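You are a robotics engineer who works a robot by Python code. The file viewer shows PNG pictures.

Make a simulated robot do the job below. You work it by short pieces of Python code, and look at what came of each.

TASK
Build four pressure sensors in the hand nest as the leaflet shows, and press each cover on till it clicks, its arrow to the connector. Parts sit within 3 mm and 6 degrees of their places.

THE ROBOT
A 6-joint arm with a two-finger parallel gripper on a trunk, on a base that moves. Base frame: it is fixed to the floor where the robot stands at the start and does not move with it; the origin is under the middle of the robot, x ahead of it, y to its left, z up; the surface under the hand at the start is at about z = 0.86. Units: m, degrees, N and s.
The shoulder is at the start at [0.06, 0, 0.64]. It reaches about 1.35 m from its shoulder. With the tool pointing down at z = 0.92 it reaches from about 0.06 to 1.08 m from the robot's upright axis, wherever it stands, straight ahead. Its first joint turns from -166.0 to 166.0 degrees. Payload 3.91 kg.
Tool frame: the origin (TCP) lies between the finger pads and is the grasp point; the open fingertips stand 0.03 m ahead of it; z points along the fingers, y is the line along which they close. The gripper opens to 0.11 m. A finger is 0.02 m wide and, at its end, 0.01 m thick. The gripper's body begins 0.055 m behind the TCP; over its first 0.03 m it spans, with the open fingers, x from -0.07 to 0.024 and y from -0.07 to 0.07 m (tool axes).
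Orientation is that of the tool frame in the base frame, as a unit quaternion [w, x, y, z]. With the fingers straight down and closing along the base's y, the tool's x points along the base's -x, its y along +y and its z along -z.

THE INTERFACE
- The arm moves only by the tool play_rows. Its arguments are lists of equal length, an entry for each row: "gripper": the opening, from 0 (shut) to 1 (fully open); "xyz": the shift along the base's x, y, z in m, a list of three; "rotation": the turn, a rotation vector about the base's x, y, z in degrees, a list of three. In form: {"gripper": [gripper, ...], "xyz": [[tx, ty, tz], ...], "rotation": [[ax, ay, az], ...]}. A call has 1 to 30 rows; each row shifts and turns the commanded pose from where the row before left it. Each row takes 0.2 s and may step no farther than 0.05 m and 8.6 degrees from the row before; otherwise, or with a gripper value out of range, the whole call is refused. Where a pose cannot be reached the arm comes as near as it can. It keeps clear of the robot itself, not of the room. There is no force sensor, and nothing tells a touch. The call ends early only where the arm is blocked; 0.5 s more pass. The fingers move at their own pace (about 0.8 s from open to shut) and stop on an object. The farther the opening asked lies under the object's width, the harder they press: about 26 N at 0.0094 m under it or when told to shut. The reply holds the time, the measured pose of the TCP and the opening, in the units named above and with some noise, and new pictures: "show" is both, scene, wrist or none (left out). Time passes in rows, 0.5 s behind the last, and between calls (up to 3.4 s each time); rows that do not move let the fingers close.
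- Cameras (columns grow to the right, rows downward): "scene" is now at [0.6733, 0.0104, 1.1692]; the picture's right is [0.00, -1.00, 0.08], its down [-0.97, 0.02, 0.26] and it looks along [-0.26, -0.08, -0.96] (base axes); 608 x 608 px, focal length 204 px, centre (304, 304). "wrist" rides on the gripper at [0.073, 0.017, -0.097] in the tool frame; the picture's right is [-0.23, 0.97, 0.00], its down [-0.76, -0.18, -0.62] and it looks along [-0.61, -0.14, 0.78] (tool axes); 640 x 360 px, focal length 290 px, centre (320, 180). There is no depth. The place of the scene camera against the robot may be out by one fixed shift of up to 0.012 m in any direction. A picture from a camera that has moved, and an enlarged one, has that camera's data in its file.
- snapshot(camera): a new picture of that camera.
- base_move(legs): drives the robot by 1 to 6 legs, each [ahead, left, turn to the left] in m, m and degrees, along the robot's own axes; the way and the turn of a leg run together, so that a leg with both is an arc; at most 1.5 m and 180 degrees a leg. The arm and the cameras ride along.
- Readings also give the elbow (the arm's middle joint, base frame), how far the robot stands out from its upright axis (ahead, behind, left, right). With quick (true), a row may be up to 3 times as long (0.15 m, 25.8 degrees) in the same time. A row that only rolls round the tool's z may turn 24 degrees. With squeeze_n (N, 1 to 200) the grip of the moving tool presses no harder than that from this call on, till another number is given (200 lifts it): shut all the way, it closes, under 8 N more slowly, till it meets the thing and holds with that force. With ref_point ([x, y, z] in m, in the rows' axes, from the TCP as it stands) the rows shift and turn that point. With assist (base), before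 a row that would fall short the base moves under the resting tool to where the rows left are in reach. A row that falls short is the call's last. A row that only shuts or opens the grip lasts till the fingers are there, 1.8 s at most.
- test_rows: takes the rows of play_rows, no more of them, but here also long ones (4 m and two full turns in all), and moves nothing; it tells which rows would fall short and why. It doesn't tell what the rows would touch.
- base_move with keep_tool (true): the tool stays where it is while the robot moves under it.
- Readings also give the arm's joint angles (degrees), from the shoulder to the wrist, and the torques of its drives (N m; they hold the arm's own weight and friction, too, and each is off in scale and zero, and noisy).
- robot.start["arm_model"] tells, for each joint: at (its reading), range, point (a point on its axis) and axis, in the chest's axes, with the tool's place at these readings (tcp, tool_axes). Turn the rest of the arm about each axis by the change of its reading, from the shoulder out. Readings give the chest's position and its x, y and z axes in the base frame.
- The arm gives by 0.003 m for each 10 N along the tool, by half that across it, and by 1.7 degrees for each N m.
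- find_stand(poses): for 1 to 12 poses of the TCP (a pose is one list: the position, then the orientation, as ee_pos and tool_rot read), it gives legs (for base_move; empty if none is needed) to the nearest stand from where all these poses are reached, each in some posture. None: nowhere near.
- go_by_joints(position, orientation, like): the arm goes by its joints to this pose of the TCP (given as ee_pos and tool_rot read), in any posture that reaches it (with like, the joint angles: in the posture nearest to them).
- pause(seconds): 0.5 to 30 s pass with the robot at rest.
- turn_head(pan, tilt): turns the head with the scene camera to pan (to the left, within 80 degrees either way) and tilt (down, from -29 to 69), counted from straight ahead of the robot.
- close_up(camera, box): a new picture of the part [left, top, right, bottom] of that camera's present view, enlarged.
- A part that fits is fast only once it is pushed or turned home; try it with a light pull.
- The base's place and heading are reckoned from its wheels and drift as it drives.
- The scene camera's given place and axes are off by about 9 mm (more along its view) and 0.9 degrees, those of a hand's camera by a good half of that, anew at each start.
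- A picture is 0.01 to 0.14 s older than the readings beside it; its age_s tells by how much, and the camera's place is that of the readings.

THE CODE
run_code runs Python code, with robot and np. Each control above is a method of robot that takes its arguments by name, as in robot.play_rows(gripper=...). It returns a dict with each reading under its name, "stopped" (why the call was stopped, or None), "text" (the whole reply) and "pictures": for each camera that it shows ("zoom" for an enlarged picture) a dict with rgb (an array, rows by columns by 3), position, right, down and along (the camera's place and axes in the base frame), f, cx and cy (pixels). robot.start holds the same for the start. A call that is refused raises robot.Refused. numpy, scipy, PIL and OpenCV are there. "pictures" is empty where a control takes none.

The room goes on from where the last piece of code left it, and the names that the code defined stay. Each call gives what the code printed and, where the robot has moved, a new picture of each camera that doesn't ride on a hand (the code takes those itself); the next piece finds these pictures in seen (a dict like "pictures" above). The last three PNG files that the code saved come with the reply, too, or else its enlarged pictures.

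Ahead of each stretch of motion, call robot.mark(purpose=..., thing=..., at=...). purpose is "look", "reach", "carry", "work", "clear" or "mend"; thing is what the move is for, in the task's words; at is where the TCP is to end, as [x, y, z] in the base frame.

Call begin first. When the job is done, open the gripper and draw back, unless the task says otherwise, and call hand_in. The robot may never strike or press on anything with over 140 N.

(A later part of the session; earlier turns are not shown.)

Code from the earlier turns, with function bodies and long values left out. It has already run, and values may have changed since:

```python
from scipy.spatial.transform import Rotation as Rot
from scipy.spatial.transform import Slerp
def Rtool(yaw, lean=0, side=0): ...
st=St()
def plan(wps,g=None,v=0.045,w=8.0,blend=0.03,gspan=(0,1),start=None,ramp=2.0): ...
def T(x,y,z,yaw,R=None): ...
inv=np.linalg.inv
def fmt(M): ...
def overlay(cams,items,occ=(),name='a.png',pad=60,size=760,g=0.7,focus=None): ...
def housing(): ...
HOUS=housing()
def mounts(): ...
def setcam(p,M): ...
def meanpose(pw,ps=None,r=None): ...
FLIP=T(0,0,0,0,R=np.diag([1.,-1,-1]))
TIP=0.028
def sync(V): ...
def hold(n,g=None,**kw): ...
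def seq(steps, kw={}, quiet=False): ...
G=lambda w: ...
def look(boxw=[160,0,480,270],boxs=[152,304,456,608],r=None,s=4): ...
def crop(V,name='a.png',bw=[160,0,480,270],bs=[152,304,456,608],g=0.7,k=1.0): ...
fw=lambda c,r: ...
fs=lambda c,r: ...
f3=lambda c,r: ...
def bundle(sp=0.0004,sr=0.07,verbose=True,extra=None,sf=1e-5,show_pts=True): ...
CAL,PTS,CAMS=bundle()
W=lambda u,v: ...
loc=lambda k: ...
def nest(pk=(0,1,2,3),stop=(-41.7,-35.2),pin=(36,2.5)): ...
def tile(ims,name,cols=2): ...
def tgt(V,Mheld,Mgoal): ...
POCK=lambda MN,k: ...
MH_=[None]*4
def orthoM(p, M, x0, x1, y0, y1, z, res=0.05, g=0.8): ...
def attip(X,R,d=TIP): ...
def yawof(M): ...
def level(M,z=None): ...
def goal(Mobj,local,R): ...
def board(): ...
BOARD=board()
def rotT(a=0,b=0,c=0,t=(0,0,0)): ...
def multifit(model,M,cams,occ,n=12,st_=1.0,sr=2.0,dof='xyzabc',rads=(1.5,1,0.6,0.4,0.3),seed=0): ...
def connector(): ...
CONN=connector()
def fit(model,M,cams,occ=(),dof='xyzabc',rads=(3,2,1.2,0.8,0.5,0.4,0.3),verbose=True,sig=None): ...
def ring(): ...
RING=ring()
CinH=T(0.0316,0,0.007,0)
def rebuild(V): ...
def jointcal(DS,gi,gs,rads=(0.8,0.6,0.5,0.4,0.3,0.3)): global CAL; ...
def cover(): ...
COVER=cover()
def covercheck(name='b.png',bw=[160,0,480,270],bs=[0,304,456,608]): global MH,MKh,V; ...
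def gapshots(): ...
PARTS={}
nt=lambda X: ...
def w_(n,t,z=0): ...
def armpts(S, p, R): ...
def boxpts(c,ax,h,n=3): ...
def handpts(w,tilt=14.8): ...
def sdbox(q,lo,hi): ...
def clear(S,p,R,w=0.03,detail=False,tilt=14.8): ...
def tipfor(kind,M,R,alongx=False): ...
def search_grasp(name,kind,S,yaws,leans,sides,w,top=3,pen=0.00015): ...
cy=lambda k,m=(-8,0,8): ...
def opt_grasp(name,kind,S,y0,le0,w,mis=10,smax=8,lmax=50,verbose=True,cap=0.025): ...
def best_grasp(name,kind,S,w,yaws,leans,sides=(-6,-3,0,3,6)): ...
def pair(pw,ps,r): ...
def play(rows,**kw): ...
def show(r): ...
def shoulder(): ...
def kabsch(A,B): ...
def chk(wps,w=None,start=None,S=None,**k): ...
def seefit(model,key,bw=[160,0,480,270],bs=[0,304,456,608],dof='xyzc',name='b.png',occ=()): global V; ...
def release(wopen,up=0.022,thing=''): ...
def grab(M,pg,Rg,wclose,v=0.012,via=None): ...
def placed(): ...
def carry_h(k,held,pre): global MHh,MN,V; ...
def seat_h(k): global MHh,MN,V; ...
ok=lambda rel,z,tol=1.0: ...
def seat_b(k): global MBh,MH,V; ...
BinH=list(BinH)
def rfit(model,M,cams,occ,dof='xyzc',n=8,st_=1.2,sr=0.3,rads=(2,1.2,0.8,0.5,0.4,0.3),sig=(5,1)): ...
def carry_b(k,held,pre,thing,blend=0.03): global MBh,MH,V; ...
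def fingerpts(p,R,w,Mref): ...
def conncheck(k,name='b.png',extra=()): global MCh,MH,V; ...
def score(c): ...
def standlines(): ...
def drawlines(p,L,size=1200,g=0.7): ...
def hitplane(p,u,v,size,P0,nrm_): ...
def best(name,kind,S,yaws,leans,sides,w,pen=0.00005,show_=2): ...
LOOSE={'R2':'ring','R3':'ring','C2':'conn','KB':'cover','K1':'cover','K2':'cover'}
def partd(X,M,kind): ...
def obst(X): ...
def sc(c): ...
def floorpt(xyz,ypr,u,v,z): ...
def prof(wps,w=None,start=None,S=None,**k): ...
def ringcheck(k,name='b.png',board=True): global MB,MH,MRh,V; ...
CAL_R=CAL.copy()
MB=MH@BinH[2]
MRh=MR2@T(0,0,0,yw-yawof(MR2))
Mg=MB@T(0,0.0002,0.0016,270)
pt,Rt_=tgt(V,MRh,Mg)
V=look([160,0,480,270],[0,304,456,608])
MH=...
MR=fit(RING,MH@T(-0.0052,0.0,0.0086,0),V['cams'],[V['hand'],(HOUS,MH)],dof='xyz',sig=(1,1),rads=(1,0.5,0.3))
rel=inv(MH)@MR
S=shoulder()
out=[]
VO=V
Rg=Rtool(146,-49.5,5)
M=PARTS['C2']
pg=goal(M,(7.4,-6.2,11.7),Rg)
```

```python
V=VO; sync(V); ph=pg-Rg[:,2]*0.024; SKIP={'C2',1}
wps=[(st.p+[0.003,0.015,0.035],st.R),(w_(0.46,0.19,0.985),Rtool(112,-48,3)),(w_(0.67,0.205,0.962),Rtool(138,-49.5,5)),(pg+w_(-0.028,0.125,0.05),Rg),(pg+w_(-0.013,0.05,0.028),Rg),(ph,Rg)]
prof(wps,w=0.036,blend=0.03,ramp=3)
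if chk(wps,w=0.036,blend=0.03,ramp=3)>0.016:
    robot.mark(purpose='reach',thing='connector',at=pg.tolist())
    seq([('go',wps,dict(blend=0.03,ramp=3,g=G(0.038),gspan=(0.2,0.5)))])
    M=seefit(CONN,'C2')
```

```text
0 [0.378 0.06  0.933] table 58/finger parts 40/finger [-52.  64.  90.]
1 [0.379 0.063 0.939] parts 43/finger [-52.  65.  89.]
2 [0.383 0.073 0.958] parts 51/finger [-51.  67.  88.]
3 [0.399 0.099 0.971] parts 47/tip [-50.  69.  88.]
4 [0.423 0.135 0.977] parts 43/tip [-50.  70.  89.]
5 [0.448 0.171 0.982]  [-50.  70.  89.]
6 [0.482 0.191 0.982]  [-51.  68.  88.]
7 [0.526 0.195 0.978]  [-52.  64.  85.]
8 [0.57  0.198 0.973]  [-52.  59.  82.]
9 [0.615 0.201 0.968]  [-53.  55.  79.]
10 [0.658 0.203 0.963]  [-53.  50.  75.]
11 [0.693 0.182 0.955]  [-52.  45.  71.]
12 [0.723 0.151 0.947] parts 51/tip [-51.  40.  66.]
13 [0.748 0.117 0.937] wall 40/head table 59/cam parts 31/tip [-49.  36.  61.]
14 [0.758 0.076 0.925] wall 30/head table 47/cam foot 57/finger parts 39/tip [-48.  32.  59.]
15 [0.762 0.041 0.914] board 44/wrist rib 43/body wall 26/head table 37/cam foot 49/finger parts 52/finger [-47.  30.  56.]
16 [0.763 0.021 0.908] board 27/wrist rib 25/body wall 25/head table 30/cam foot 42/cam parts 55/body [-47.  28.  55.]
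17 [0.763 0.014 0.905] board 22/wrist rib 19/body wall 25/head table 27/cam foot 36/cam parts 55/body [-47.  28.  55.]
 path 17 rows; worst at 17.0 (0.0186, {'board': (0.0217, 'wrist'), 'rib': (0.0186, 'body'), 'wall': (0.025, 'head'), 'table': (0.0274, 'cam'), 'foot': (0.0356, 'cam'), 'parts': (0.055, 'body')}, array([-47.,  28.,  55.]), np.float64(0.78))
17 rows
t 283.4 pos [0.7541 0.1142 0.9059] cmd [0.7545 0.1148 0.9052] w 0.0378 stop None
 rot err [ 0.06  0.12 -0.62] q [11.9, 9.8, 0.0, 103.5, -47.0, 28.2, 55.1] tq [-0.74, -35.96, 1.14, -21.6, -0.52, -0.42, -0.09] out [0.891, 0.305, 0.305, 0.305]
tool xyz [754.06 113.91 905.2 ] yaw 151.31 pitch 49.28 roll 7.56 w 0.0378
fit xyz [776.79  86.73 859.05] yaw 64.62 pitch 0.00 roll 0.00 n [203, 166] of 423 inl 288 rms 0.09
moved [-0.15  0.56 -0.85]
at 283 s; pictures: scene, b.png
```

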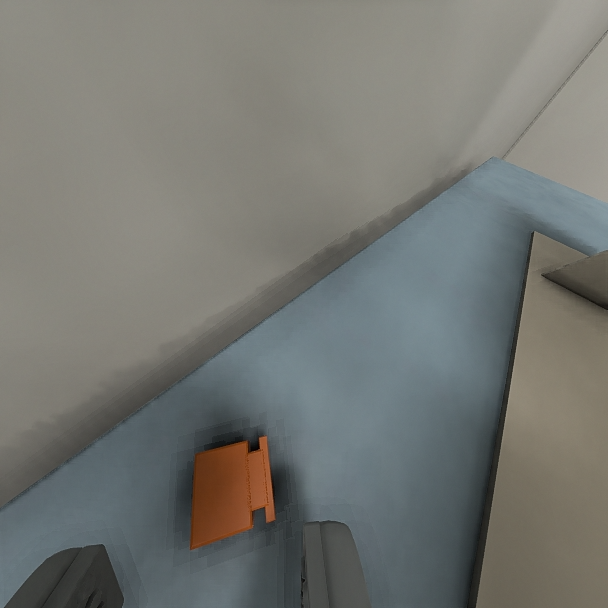

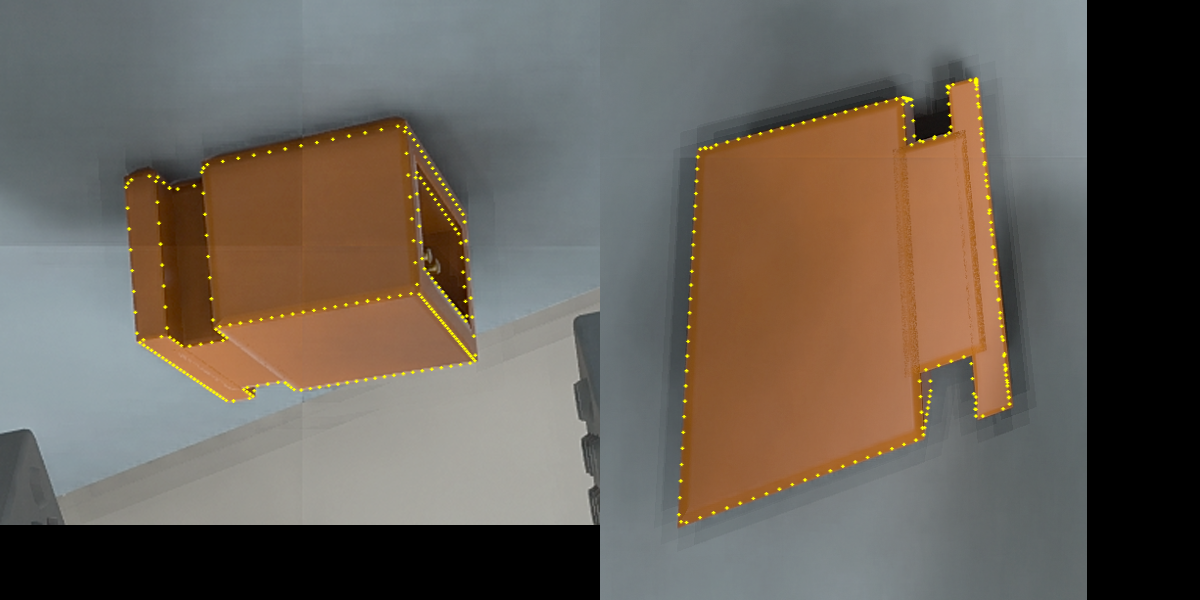

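```python
pg=goal(M,(5.8,-6.2,12.0),Rg); print(clear(S,pg,Rg,0.038,True))
robot.mark(purpose='reach',thing='connector',at=pg.tolist())
held=grab(M,pg,Rg,0.012,via=[],v=0.009)
V=look([160,0,480,270],[0,304,456,608])
MCh=multifit(CONN,M@rotT(0,2,-5,t=(0,0,0.5)),V['cams'],[V['hand']],n=20,st_=0.8,sr=3)
print('in hand',fmt(inv(V['Mt']@FLIP)@MCh)); print('tool y in conn',(inv(MCh)@V['Mt'])[:3,1].round(3))
overlay(V['cams'],[(CONN,MCh)],[V['hand']],name='b.png',pad=100,size=700)
```

```text
(0.0107, {'board': (0.0163, 'fore'), 'rib': (0.0107, 'body'), 'wall': (0.0132, 'head'), 'table': (0.0113, 'cam'), 'foot': (0.0141, 'cam'), 'parts': (0.0473, 'body')}, array([-48.,  27.,  55.]), np.float64(0.785))
6 rows
t 285.0 pos [0.7684 0.102  0.8902] cmd [0.7681 0.1025 0.8892] w 0.0219 stop None
 rot err [0.14 0.12 0.09] q [12.7, 11.7, 0.0, 102.6, -47.4, 26.7, 55.0] tq [-0.55, -37.15, 0.45, -20.6, -0.58, -0.48, -0.06] out [0.906, 0.305, 0.305, 0.305]
tool xyz [768.57 102.15 889.58] yaw 151.85 pitch 49.16 roll 7.53 w 0.0219
  0.70 xyz [774.32  87.39 859.06] yaw 54.27 pitch 0.80 roll 0.45
  0.70 xyz [774.29  87.39 859.08] yaw 54.27 pitch 0.92 roll 0.51
  0.70 xyz [774.25  87.4  859.07] yaw 54.00 pitch 0.85 roll 0.49
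in hand xyz [ 15.22   6.4  -30.16] yaw 265.66 pitch -1.26 roll 50.00
tool y in conn [ 0.997  0.032 -0.072]
at 285 s; pictures: scene, b.png
```

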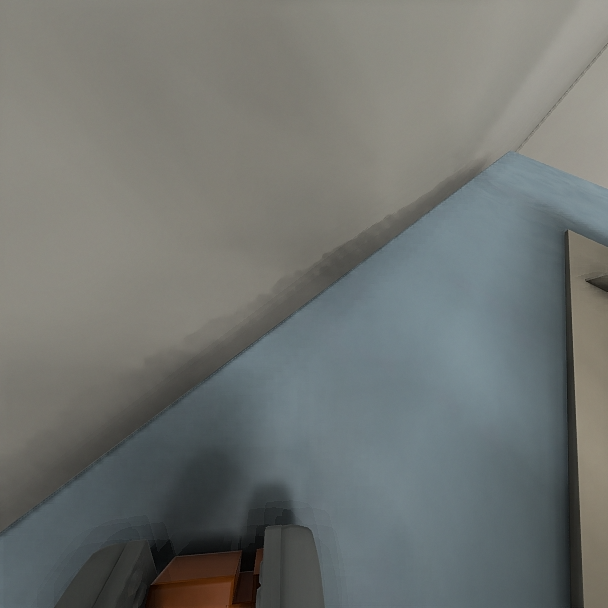

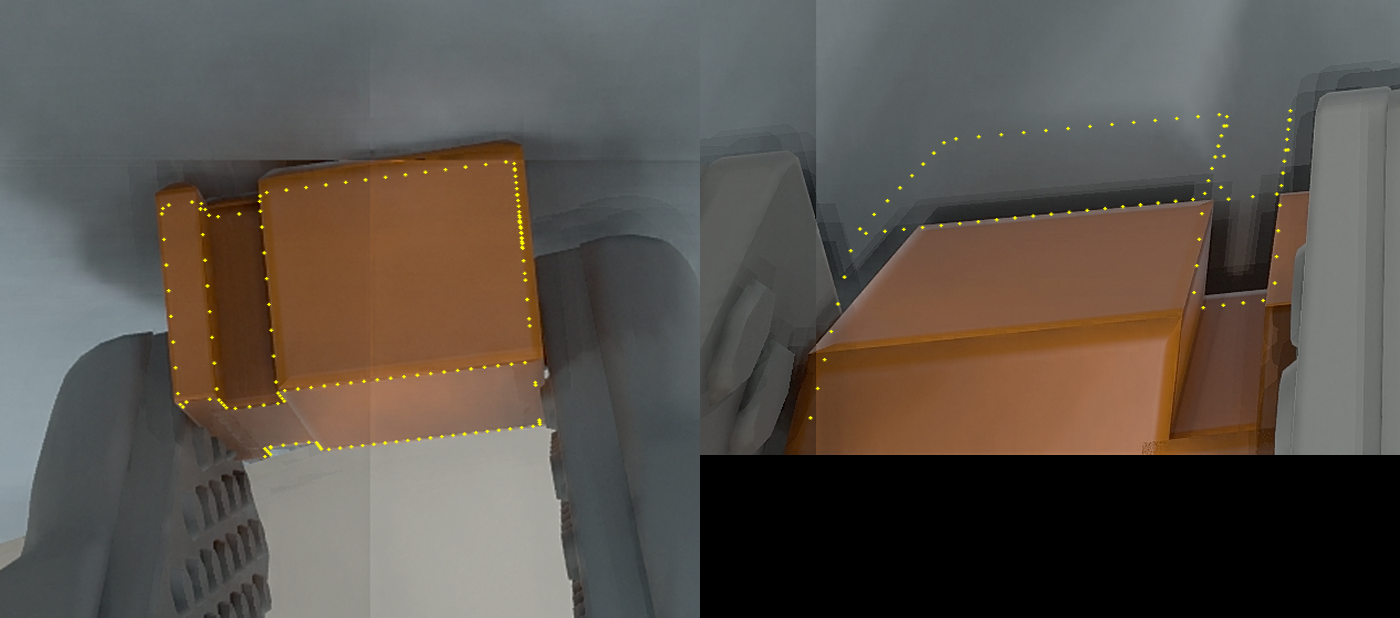

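```python
MCh=multifit(CONN,MCh@rotT(0,0,0,t=(0.3,4.5,0)),V['cams'],[V['hand']],n=24,st_=0.8,sr=2,seed=2)
print('in hand',fmt(inv(V['Mt']@FLIP)@MCh)); print('tool y in conn',(inv(MCh)@V['Mt'])[:3,1].round(3))
overlay(V['cams'],[(CONN,MCh)],[V['hand']],name='b.png',pad=100,size=700)
Mg=MH_[1]@T(0.032,0,0.007,0); pt,Rp=tgt(V,MCh,Mg)
for o in fingerpts(pt,Rp,0.022,MH_[1]): print(o)
SKIP={'C2',1}; print(clear(S,pt,Rp,0.022,True),fmt(T(*pt,0,R=Rp)@FLIP))
```

```text
0.95 xyz [771.87  89.73 859.75] yaw 53.63 pitch 0.87 roll 0.75
  0.95 xyz [771.86  89.72 859.77] yaw 53.62 pitch 0.96 roll 0.76
  0.94 xyz [771.87  89.73 859.75] yaw 53.62 pitch 0.84 roll 0.75
in hand xyz [ 16.83   5.88 -27.15] yaw 265.29 pitch -0.73 roll 50.31
tool y in conn [ 0.997  0.043 -0.071]
(array([49.38, -4.29, 10.49]), array([49.59,  8.38, 21.  ]))
(array([ 51.02, -17.03,  25.81]), array([ 50.92, -22.83,  21.  ]))
(array([27.45, -5.23, 12.05]), array([27.63,  5.55, 21.  ]))
(array([ 29.09, -17.97,  27.38]), array([ 28.97, -25.66,  21.  ]))
(-0.0016, {'board': (0.1397, 'body'), 'rib': (0.1427, 'body'), 'wall': (0.4559, 'body'), 'table': (0.0325, 'cam'), 'foot': (0.1412, 'body'), 'parts': (-0.0016, 'cam')}, array([  27.,  108., -153.]), np.float64(0.694)) xyz [325.66  75.6  911.37] yaw 284.50 pitch 50.02 roll 6.36
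at 285 s; pictures: b.png
```

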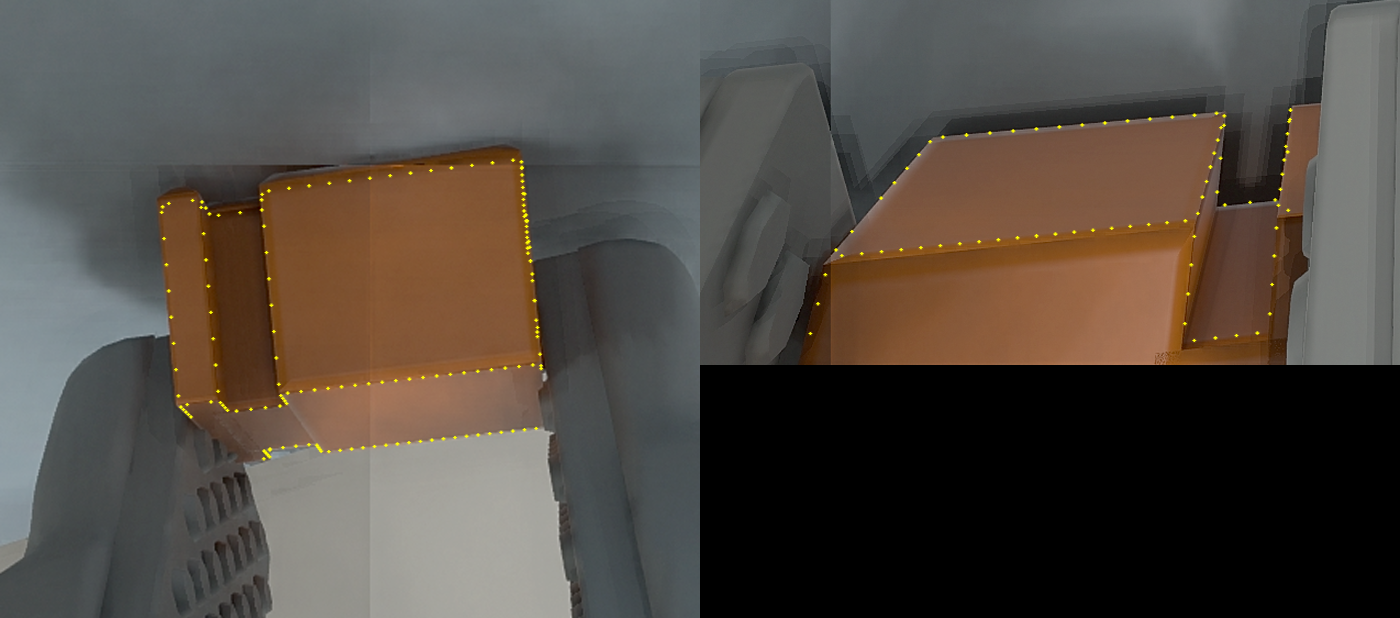

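```python
sync(V); CinT=inv(V['Mt'])@MCh
Md=T(*w_(0.60,0.225,0.8598),57); pd,Rd_=tgt(V,MCh,Md); print(nt(pd),fmt(T(*pd,0,R=Rd_)@FLIP),clear(S,pd,Rd_,0.022,True))
SKIP={'C2'}
wps=[(ph,Rg),(pg+w_(-0.013,0.05,0.028),Rg),(pg+w_(-0.03,0.125,0.052),Rg),(w_(0.66,0.215,0.94),Rd_),(pd+[0,0,0.018],Rd_),(pd,Rd_)]
prof(wps,w=0.022,blend=0.025,ramp=3.5)
Rv=Rtool(57+90,0,0); pv=goal(Md,(6.8,0,4.8),Rv); print(clear(S,pv,Rv,0.032,True))
Rmid=Slerp([0,1],Rot.from_matrix([Rd_,Rv]))(0.5).as_matrix(); pmid=attip((pd+Rd_[:,2]*TIP+pv+Rv[:,2]*TIP)/2+[0,0,0.001],Rmid)
B=plan([(pmid,Rmid),(pv,Rv)],start=(pd,Rd_),blend=0.02,ramp=1.5)[4]
for b in B:
    R=Rot.from_quat(b[3:]).as_matrix(); f=np.array([o[0] for o in fingerpts(b[:3],R,0.032,Md)]); print(f[:,2].min().round(1),f[:,0].round(1),round(sc(clear(S,b[:3],R,0.032,True)),4))
```

```text
[0.597  0.2375 0.8896] xyz [560.37 314.42 889.61] yaw 154.33 pitch 50.02 roll 6.36 (0.0107, {'board': (0.1218, 'head'), 'rib': (0.198, 'head'), 'wall': (0.1927, 'head'), 'table': (0.0107, 'cam'), 'foot': (0.1444, 'finger'), 'parts': (0.1391, 'body')}, array([-59.,  36.,  77.]), np.float64(0.596))
0 [ 0.775 -0.     0.89 ] board 15/fore rib 11/body wall 13/head table 12/cam foot 14/cam parts 48/body [-47.  27.  55.]
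1 [0.772 0.003 0.893] board 18/fore rib 12/body wall 16/head table 16/cam foot 19/cam parts 49/body [-47.  27.  55.]
2 [0.766 0.016 0.903] board 24/wrist rib 20/body wall 22/head table 26/cam foot 35/cam parts 52/body [-47.  28.  55.]
3 [0.762 0.042 0.914] board 44/wrist rib 44/body wall 26/head table 37/cam foot 51/finger parts 56/body [-48.  30.  57.]
4 [0.755 0.082 0.927] wall 33/head table 50/cam foot 60/finger parts 42/tip [-49.  33.  59.]
5 [0.744 0.12  0.939] wall 44/head parts 36/tip [-49.  36.  61.]
6 [0.719 0.153 0.941] parts 53/tip [-50.  36.  64.]
7 [0.69  0.184 0.94 ]  [-52.  36.  66.]
8 [0.66  0.213 0.938] table 59/cam [-53.  37.  68.]
9 [0.625 0.227 0.922] table 43/cam [-55.  37.  72.]
10 [0.603 0.235 0.908] table 29/cam [-57.  37.  74.]
11 [0.598 0.237 0.895] table 16/cam [-59.  36.  77.]
12 [0.597 0.238 0.89 ] table 11/cam [-59.  36.  77.]
(0.0239, {'board': (0.082, 'head'), 'rib': (0.1343, 'head'), 'wall': (0.1319, 'head'), 'table': (0.0239, 'tip'), 'foot': (0.0841, 'head'), 'parts': (0.0915, 'head')}, array([-0., 71., 29.]), np.float64(0.751))
3.1 [22.4 24.  -9.5 -7.9] 0.0107
3.0 [22.4 23.9 -9.5 -8. ] 0.0149
3.1 [22.4 23.7 -9.5 -8.2] 0.0175
3.6 [22.5 23.5 -9.5 -8.4] 0.0202
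4.4 [22.6 23.4 -9.4 -8.6] 0.023
4.1 [22.6 23.2 -9.4 -8.8] 0.023
4.1 [22.7 23.  -9.3 -9. ] 0.0231
4.5 [22.8 22.8 -9.2 -9.2] 0.0236
4.8 [22.8 22.8 -9.2 -9.2] 0.0239
at 285 s; pictures: none, as the robot has not moved
```

```python
robot.mark(purpose='carry',thing='connector',at=pd.tolist())
seq([('go',wps,dict(blend=0.025,ramp=3.5))])
V=look([160,0,480,270],[76,380,380,608])
MC=multifit(CONN,V['Mt']@CinT,V['cams'],[V['hand']],n=6,st_=0.5,sr=1.5)
overlay(V['cams'],[(CONN,MC)],[V['hand']],name='b.png',pad=150,size=700)
print(fmt(inv(Md)@MC))
```

```text
12 rows
t 288.1 pos [0.5609 0.3134 0.8904] cmd [0.5604 0.3144 0.8896] w 0.0219 stop None
 rot err [-0.37  0.04 -0.14] q [-6.8, -9.4, 0.0, 126.7, -59.7, 36.1, 77.7] tq [-0.77, -15.53, 0.43, -20.57, -0.73, 0.46, 0.2] out [0.696, 0.305, 0.305, 0.305]
tool xyz [560.22 314.07 889.66] yaw 154.58 pitch 50.23 roll 6.69 w 0.0219
  0.98 xyz [564.86 301.85 859.91] yaw 56.98 pitch 0.21 roll -0.27
  0.98 xyz [564.86 301.85 859.91] yaw 56.98 pitch 0.21 roll -0.27
  0.97 xyz [564.87 301.85 859.91] yaw 56.98 pitch 0.20 roll -0.27
xyz [-0.5  -0.2   0.11] yaw 359.98 pitch 0.21 roll -0.27
at 288 s; pictures: scene, b.png
```

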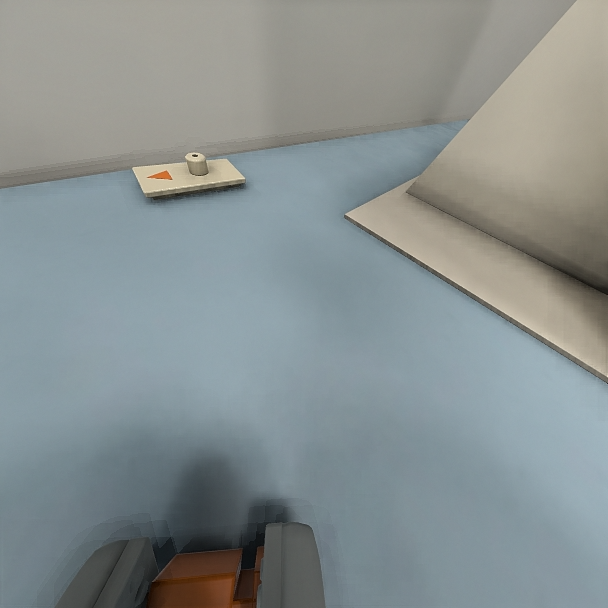

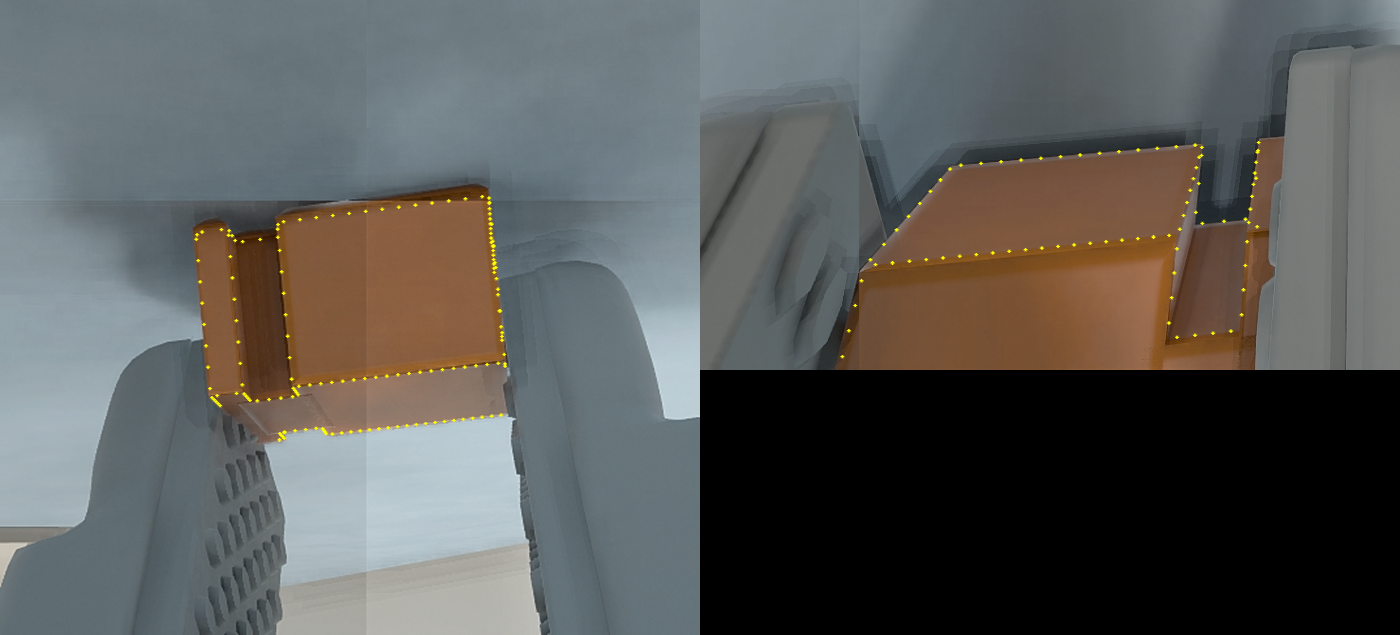

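```python
sync(V); Md=level(MC); pv=goal(Md,(6.8,0,5.0),Rv)
pmid=attip((st.p+st.R[:,2]*TIP+pv+Rv[:,2]*TIP)/2+[0,0,0.001],Rmid)
robot.mark(purpose='reach',thing='connector',at=pv.tolist())
seq([('grip',G(0.032),1),('go',[(pmid,Rmid),(pv,Rv)],dict(blend=0.02,ramp=1.5))])
PARTS['C2']=Md
M=seefit(CONN,'C2',bs=[76,380,380,608]); print('conn in tool',fmt(inv(V['Mt']@FLIP)@M))
```

```text
9 rows
t 290.5 pos [0.5675 0.3084 0.8937] cmd [0.5686 0.3075 0.8929] w 0.0316 stop None
 rot err [0.03 0.11 0.03] q [3.9, 1.1, 0.0, 107.5, 0.0, 71.2, 29.2] tq [-1.31, -27.25, 0.68, -20.8, -0.24, 0.0, 0.04] out [0.77, 0.305, 0.305, 0.305]
tool xyz [568.58 308.4  892.94] yaw 147.09 pitch 0.08 roll -0.12 w 0.0316
fit xyz [565.71 301.22 860.34] yaw 57.48 pitch 0.00 roll 0.00 n [240, 59] of 299 inl 288 rms 0.09
moved [ 0.84 -0.63  0.43]
conn in tool xyz [ -1.44   7.66 -32.59] yaw 270.39 pitch 0.12 roll 0.08
at 291 s; pictures: scene, b.png
```

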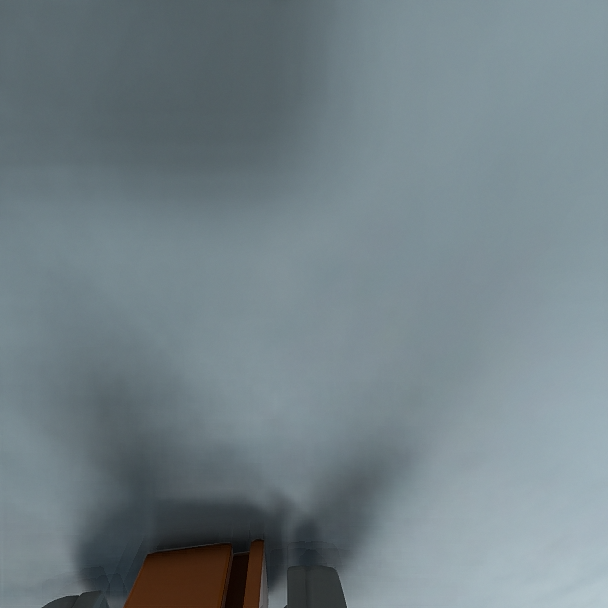

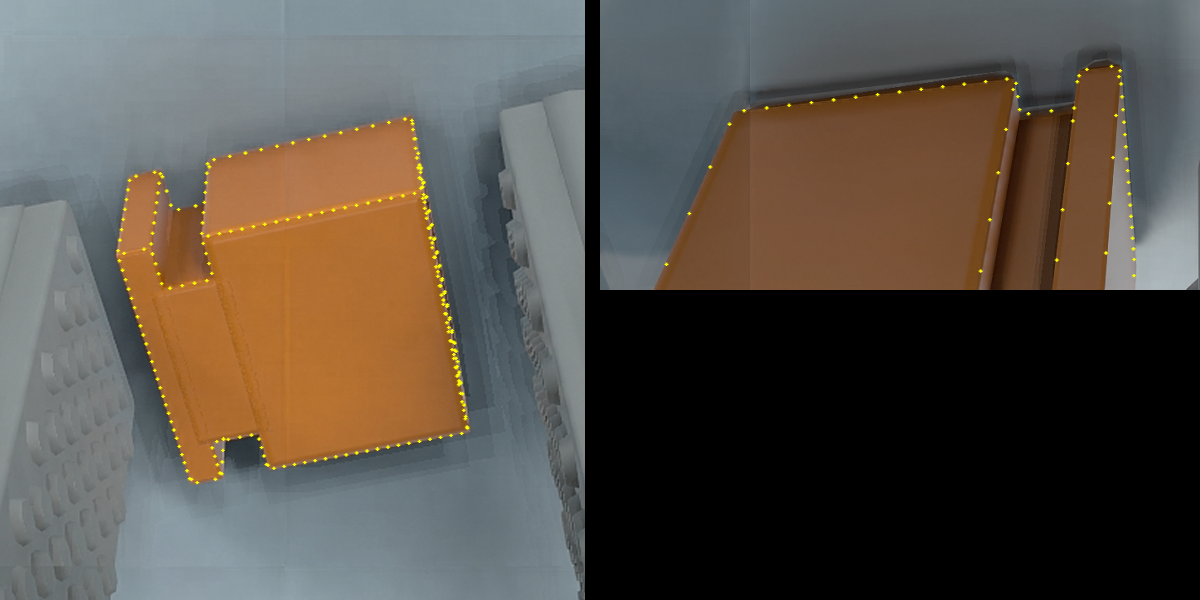

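```python
sync(V)
seq([('grip',G(0.012),1)])
V=look([160,0,480,270],[76,380,380,608])
MCh=multifit(CONN,M@T(0.0008,0,0,0),V['cams'],[V['hand']],n=6,st_=0.5,sr=1.0); print('in hand',fmt(inv(V['Mt']@FLIP)@MCh))
sync(V); CinT=inv(V['Mt'])@MCh; LOOSE.pop('C2',None)
Mg=MH_[1]@T(0.032,0,0.007,0); pt,Rp=tgt(V,MCh,Mg); ph2=pt+[0,0,0.019]
for o in fingerpts(pt,Rp,0.022,MH_[1]): print(o)
SKIP={1}; print(clear(S,pt,Rp,0.022,True),fmt(T(*pt,0,R=Rp)@FLIP))
wps=[(st.p+[-0.004,-0.003,0.02],Rtool(152)),(w_(0.50,0.19,0.97),Rtool(200)),(w_(0.36,0.075,0.97),Rtool(262)),(ph2+[0,0,0.008],Rp),(ph2,Rp)]
prof(wps,w=0.022,blend=0.025,w_=None) if False else prof(wps,w=0.022,blend=0.025)
if chk(wps,w=0.022,blend=0.025)>0.015:
    robot.mark(purpose='carry',thing='connector',at=pt.tolist())
    seq([('go',wps,dict(blend=0.025))])
    conncheck(1,extra=[(RING,MH_[1]@T(-0.0055,0,0.0086,0))])
```

```text
1 rows
t 291.1 pos [0.567  0.308  0.8937] cmd [0.5686 0.3084 0.8929] w 0.0215 stop None
 rot err [-0.02  0.25 -0.06] q [4.0, 1.1, 0.0, 107.5, 0.0, 71.3, 29.2] tq [-0.74, -25.85, 0.34, -20.6, -0.08, -0.06, -0.04] out [0.769, 0.305, 0.305, 0.305]
tool xyz [568.06 308.03 892.95] yaw 147.09 pitch 0.03 roll -0.11 w 0.0215
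  0.98 xyz [565.59 301.59 860.45] yaw 56.32 pitch -0.06 roll 0.02
  0.98 xyz [565.58 301.6  860.47] yaw 56.32 pitch -0.02 roll 0.07
  0.97 xyz [565.58 301.61 860.47] yaw 56.31 pitch -0.02 roll 0.10
in hand xyz [ -1.41   6.81 -32.48] yaw 269.23 pitch 0.05 roll 0.04
(array([49.65, 11.65, 11.49]), array([49.64, 11.66, 21.  ]))
(array([49.92, -8.35, 11.5 ]), array([49.91, -8.34, 21.  ]))
(array([27.65, 11.36, 11.47]), array([27.64, 11.36, 21.  ]))
(array([27.92, -8.64, 11.48]), array([27.91, -8.63, 21.  ]))
(0.0236, {'board': (0.1502, 'finger'), 'rib': (0.1593, 'tip'), 'wall': (0.4551, 'body'), 'table': (0.0453, 'tip'), 'foot': (0.1522, 'finger'), 'parts': (0.0236, 'head')}, array([  -0.,   74., -135.]), np.float64(0.65)) xyz [325.37  84.52 914.04] yaw 277.93 pitch 0.04 roll -0.05
0 [0.604 0.23  0.893] table 24/tip [ 0. 71. 29.]
1 [0.602 0.229 0.9  ] table 32/tip [ 0. 72. 27.]
2 [0.594 0.226 0.916] table 47/tip [ 0. 74. 21.]
3 [0.578 0.22  0.925] table 57/tip [ 0. 74. 12.]
4 [0.562 0.213 0.935]  [-0. 75.  4.]
5 [0.546 0.207 0.944]  [ 0. 76. -5.]
6 [0.529 0.201 0.953]  [  0.  77. -14.]
7 [0.513 0.195 0.962]  [  0.  78. -23.]
8 [0.497 0.187 0.97 ]  [  0.  79. -32.]
9 [0.479 0.173 0.97 ]  [  0.  79. -42.]
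10 [0.461 0.158 0.97 ]  [  0.  79. -53.]
11 [0.444 0.144 0.97 ] parts 48/tip [  0.  80. -63.]
12 [0.426 0.129 0.97 ] parts 39/tip [  0.  80. -73.]
13 [0.408 0.115 0.97 ] parts 32/tip [  0.  80. -84.]
14 [0.391 0.1   0.97 ] parts 32/tip [  0.  80. -94.]
15 [0.373 0.086 0.97 ] parts 35/tip [   0.   80. -105.]
16 [0.357 0.071 0.966] parts 42/tip [   0.   80. -116.]
17 [0.344 0.054 0.952] parts 43/tip [   0.   78. -126.]
18 [0.335 0.043 0.94 ] parts 48/tip [  -0.   77. -133.]
19 [0.334 0.041 0.933] parts 42/head [  -0.   76. -135.]
 path 19 rows; worst at 0.0 (0.0242, {'board': (0.0816, 'head'), 'rib': (0.1342, 'head'), 'wall': (0.1326, 'head'), 'table': (0.0242, 'tip'), 'foot': (0.0843, 'head'), 'parts': (0.0923, 'head')}, array([ 0., 71., 29.]), np.float64(0.75))
19 rows
t 295.4 pos [0.324  0.0837 0.9334] cmd [0.3254 0.0845 0.933 ] w 0.0215 stop None
 rot err [ 0.21 -0.12 -0.4 ] q [37.2, -14.7, 0.0, 118.5, 0.3, 76.2, -134.6] tq [-0.47, -10.42, 0.34, -20.92, -0.2, 0.06, 0.04] out [0.474, 0.305, 0.305, 0.366]
tool xyz [325.17  84.18 932.55] yaw 277.54 pitch 0.33 roll 0.01 w 0.0215
fit xyz [331.77  86.64 899.99] yaw 186.78 pitch 0.25 roll 0.00 n [102, 45] of 148 inl 140 rms 0.08
rfit xyz [362.86  89.64 876.18] yaw 187.08 pitch 0.00 roll 0.00 [0.74, 0.73, 0.73, 0.73, 0.46, 0.44, 0.35, 0.24]
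in hand xyz [ -1.38   6.86 -32.56] yaw 269.24 pitch 0.25 roll 0.33
rel xyz [31.23 -0.85 23.81] yaw 359.70 pitch 0.25 roll 0.00
at 295 s; pictures: scene, b.png
```

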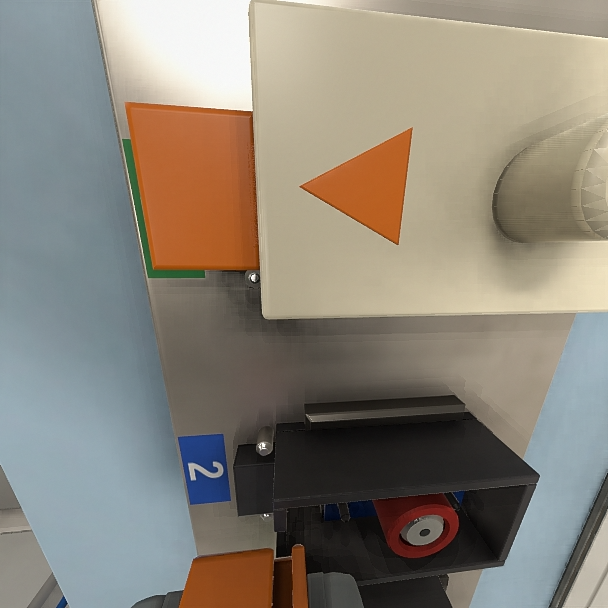

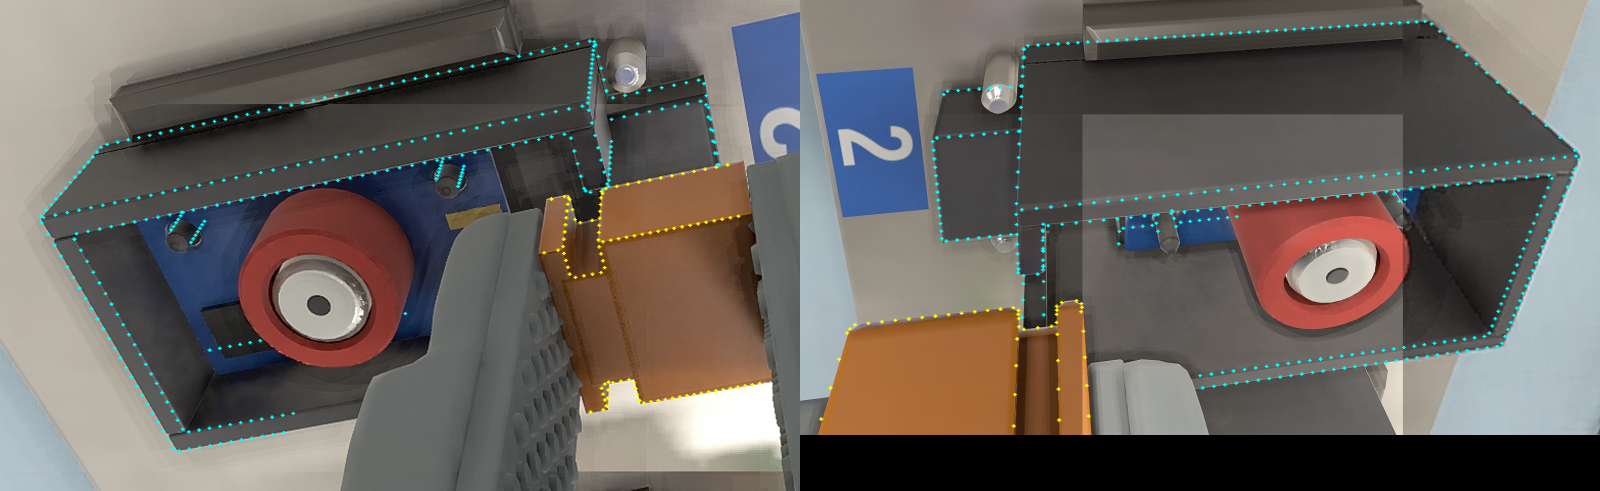

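```python
MH_[1]=MH; CinT=inv(V['Mt'])@MCh
Mg=MH@T(0.032,0,0.007,0); pt,Rp=tgt(V,MCh,Mg); sync(V)
robot.mark(purpose='carry',thing='connector',at=pt.tolist())
seq([('go',[(pt+[0,0,0.0150],Rp)],dict(v=0.006,ramp=1,w=3)),('grip',None,1),('go',[(pt+[0,0,-0.0008],Rp)],dict(v=0.004,ramp=1))])
conncheck(1,extra=[(RING,MH@T(-0.0055,0,0.0086,0))])
```

```text
7 rows
t 297.1 pos [0.3251 0.0825 0.9152] cmd [0.3247 0.0832 0.915 ] w 0.0215 stop None
 rot err [-0.1   0.3   0.26] q [37.2, -14.2, 0.0, 120.0, -0.1, 74.7, -135.0] tq [-0.18, -10.98, -0.22, -21.15, -0.06, 0.15, -0.1] out [0.477, 0.305, 0.305, 0.367]
tool xyz [324.91  83.26 914.59] yaw 278.06 pitch 0.33 roll -0.59 w 0.0215
fit xyz [331.2   85.51 882.32] yaw 187.35 pitch -0.12 roll 0.20 n [92, 31] of 146 inl 114 rms 0.07
rfit xyz [363.17  89.82 875.44] yaw 187.54 pitch 0.00 roll 0.00 [0.69, 0.67, 0.67, 0.62, 0.61, 0.6, 0.49, 0.44]
in hand xyz [ -1.17   6.88 -32.21] yaw 269.30 pitch 0.48 roll 0.52
rel xyz [32.25  0.08  6.88] yaw 359.82 pitch -0.12 roll 0.20
at 297 s; pictures: scene, b.png
```

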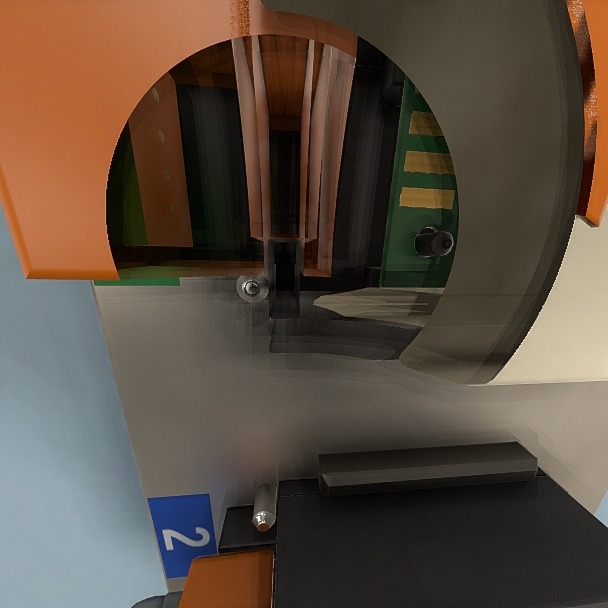

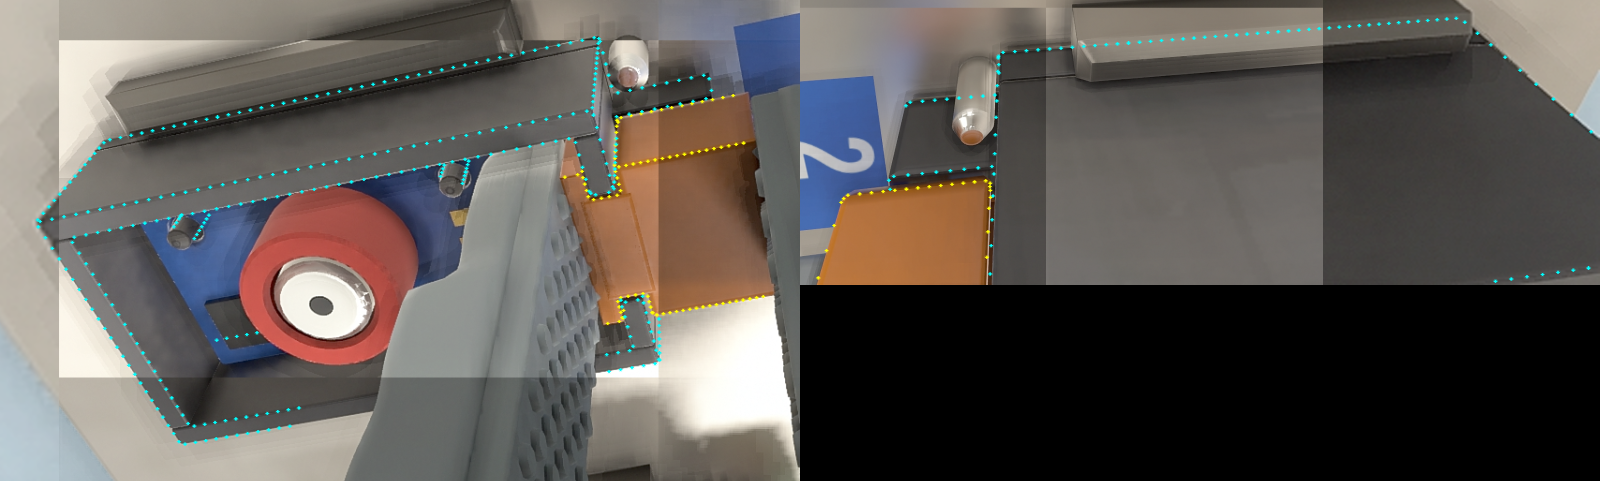

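```python
sync(V)
release(0.0265,0.024,'connector')
V=look([160,0,480,270],[0,304,456,608])
MH=fit(HOUS,MH,V['cams'],[V['hand'],(CONN,MH@CinH),(RING,MH@T(-0.0055,0,0.0086,0))],dof='xyzc',sig=(1,0.3),rads=(1.5,0.8,0.5,0.3))
MC=fit(CONN,MH@CinH,V['cams'],[V['hand'],(HOUS,MH)],sig=(1,1),rads=(1,0.5,0.3))
rel=inv(MH)@MC; print('rel',fmt(rel)); MH_[1]=MH
overlay(V['cams'],[(CONN,MC),(HOUS,MH)],[V['hand']],name='a.png',pad=60,size=800)
sync(V); M=PARTS['K1']; print(fmt(M)); Rg=Rtool(yawof(M)); pg=attip(tipfor('cover',M,Rg),Rg); ph=pg+[0,0,0.022]; SKIP={'K1'}
print(clear(S,pg,Rg,0.028,True))
wps=[(st.p+[0,-0.02,0.028],Rtool(270)),(w_(0.40,-0.17,0.965),Rtool(205)),(ph+w_(-0.005,0,0.02),Rg),(ph,Rg)]
prof(wps,w=0.028,blend=0.025)
```

```text
tool xyz [324.53  83.   938.71] yaw 278.03 pitch -0.10 roll -0.59 w 0.0265
fit xyz [363.46  89.48 875.61] yaw 187.56 pitch 0.00 roll 0.00 n [309, 318] of 674 inl 511 rms 0.10
fit xyz [332.22  85.28 882.18] yaw 187.65 pitch 0.08 roll -0.52 n [205, 134] of 339 inl 296 rms 0.09
rel xyz [31.52  0.06  6.57] yaw 0.09 pitch 0.08 roll -0.52
xyz [ 467.56 -167.41  866.  ] yaw 180.81 pitch 0.00 roll 0.00
(0.011, {'board': (0.011, 'head'), 'rib': (0.0254, 'head'), 'wall': (0.2787, 'head'), 'table': (0.0292, 'tip'), 'foot': (0.0523, 'head'), 'parts': (0.0626, 'finger')}, array([  0.,  74., -47.]), np.float64(0.853))
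0 [0.333 0.039 0.939] parts 14/tip [  -1.   77. -135.]
1 [0.332 0.035 0.945] parts 20/tip [  -0.   78. -133.]
2 [0.331 0.02  0.963] parts 38/tip [  -0.   79. -129.]
3 [ 0.338 -0.002  0.966] parts 42/tip [  -0.   79. -123.]
4 [ 0.346 -0.024  0.966] parts 42/tip [   0.   79. -116.]
5 [ 0.355 -0.047  0.966] parts 42/tip [   0.   79. -109.]
6 [ 0.363 -0.07   0.966] parts 42/tip [   0.   79. -102.]
7 [ 0.372 -0.093  0.966] parts 42/tip [  0.  79. -95.]
8 [ 0.38  -0.116  0.966] parts 42/tip [  0.  79. -88.]
9 [ 0.388 -0.138  0.965] parts 42/tip [  0.  79. -81.]
10 [ 0.397 -0.161  0.965] parts 41/tip [  0.  79. -74.]
11 [ 0.408 -0.182  0.96 ] parts 40/tip [  0.  79. -66.]
12 [ 0.422 -0.2    0.952] parts 46/tip [  0.  79. -59.]
13 [ 0.435 -0.219  0.944] board 44/head rib 56/head [ -0.  78. -51.]
14 [ 0.444 -0.228  0.929] board 29/head rib 43/head [  0.  77. -47.]
15 [ 0.447 -0.228  0.92 ] board 22/head rib 36/head table 51/tip [ -0.  76. -47.]
at 298 s; pictures: scene, a.png
```

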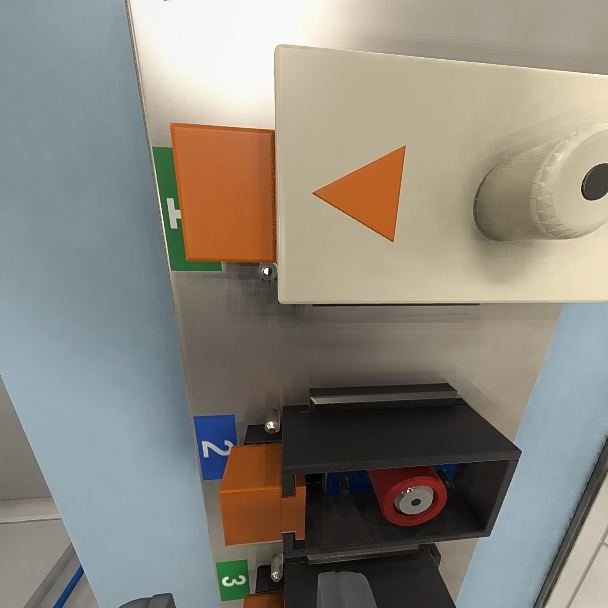

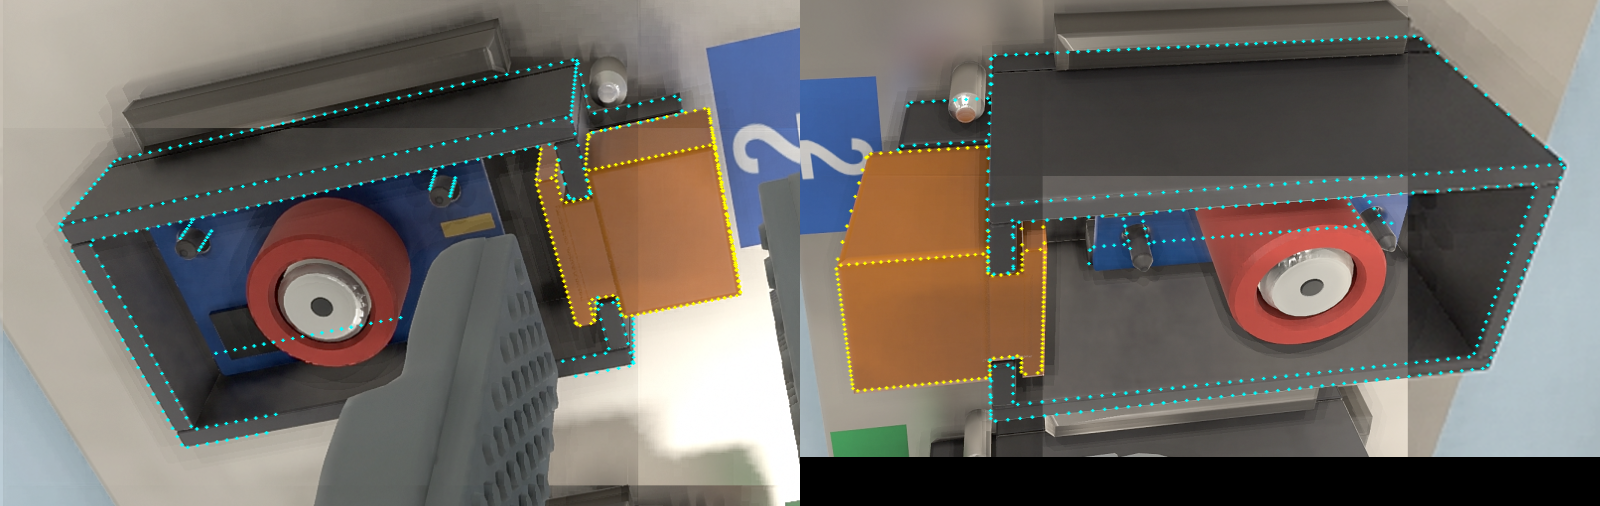

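```python
robot.mark(purpose='reach',thing='black cover',at=pg.tolist())
seq([('go',wps,dict(blend=0.025,g=G(0.028),gspan=(0.2,0.22)))])
M=seefit(COVER,'K1')
import linecache
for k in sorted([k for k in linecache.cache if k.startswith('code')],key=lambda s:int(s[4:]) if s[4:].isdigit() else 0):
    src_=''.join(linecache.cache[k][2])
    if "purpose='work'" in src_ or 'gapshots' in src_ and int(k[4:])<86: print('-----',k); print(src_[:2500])
```

```text
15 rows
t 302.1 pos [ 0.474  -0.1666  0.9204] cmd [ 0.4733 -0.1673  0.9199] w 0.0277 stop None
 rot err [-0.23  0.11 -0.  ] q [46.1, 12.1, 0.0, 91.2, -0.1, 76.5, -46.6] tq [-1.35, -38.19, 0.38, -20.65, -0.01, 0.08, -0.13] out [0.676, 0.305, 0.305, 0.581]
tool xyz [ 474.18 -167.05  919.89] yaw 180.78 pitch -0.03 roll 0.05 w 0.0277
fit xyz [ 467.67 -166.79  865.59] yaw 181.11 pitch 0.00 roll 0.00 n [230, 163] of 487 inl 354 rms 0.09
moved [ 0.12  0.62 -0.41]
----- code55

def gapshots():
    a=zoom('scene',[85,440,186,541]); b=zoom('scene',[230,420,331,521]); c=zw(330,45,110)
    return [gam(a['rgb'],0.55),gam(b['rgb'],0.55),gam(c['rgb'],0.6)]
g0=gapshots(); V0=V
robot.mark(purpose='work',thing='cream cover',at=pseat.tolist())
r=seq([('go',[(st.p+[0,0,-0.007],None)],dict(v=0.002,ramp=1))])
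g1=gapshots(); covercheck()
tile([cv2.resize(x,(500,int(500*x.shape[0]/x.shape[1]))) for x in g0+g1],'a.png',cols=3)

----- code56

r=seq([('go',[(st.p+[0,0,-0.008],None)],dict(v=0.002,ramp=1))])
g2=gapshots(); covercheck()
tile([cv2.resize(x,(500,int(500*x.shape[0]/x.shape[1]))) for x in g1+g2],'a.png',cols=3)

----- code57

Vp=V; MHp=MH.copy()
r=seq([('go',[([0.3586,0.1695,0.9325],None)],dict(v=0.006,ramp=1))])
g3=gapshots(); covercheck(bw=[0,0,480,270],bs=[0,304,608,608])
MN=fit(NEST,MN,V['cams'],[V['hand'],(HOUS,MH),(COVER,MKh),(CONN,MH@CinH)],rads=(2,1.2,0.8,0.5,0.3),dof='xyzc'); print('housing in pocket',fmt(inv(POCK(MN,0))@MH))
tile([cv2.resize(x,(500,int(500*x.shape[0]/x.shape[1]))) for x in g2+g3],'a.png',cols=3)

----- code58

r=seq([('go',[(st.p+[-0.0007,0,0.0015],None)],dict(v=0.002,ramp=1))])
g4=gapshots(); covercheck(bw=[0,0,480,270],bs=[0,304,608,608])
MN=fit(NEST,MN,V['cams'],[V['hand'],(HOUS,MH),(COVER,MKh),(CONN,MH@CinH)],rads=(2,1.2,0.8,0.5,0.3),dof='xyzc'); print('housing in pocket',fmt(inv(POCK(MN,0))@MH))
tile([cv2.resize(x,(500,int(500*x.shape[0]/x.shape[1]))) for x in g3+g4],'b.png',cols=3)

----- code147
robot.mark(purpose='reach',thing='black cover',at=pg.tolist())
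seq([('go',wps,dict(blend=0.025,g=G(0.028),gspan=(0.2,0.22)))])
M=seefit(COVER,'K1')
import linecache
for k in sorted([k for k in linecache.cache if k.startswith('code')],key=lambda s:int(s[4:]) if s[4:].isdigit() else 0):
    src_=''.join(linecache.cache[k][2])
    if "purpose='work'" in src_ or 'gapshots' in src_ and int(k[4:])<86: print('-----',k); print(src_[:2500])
at 302 s; pictures: scene, b.png
```

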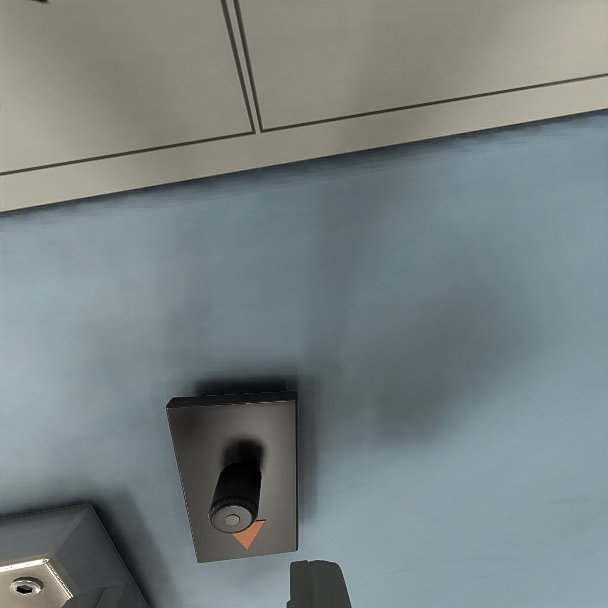

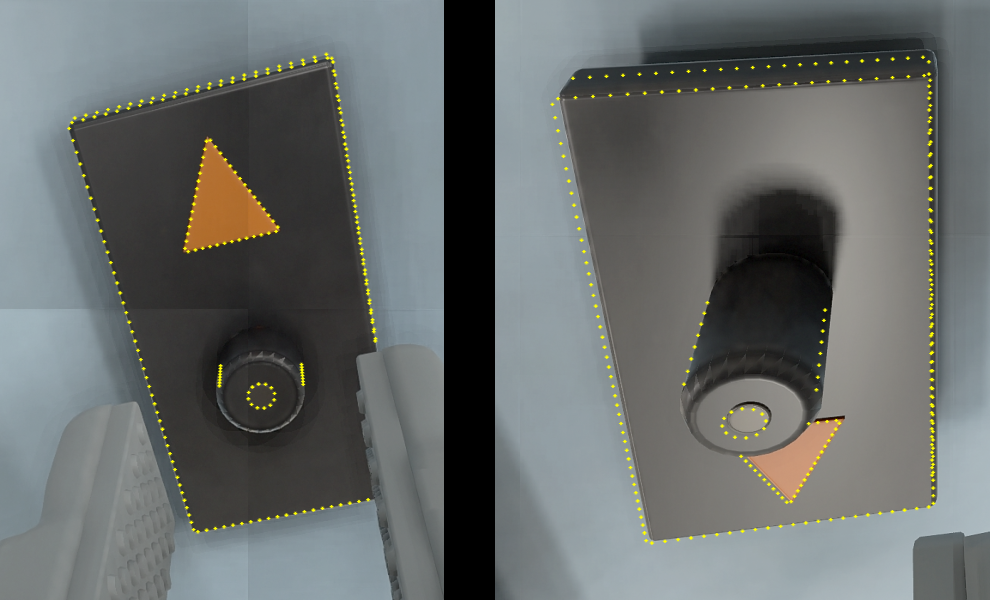

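```python
print(V['raw'][2].get('head pan, tilt'),((CAL-CAL_R)[9:12]*1e3).round(2))
DS_=[(V,[[COVER,M.copy()]])]
jointcal(DS_,[9,10],[0.002,0.003],rads=(1.0,0.8,0.6,0.5,0.4,0.3,0.3))
print(((CAL-CAL_R)[9:12]*1e3).round(2))
M=fit(COVER,level(DS_[0][1][0][1]),V['cams'],[V['hand']],dof='xyzc',rads=(0.6,0.4,0.3))
overlay(V['cams'],[(COVER,M)],[V['hand']],name='b.png',pad=60,size=700)
```

```text
[-4.7, 14.8] [-0.7   3.15 -0.37]
1.0 0.538 [ 0.19 -1.82]
0.8 0.562 [-0.22 -3.86]
0.6 0.647 [-0.04 -5.51]
0.5 0.774 [ 0.17 -5.86]
0.4 0.836 [-0.   -5.72]
0.3 0.867 [ 0.01 -5.51]
0.3 0.877 [-0.01 -5.57]
   xyz [ 467.67 -166.93  865.65] yaw 180.80 pitch 0.13 roll -0.11
[-0.71 -2.42 -0.37]
fit xyz [ 467.67 -166.91  865.61] yaw 180.86 pitch 0.00 roll 0.00 n [228, 223] of 487 inl 426 rms 0.09
at 302 s; pictures: b.png
```

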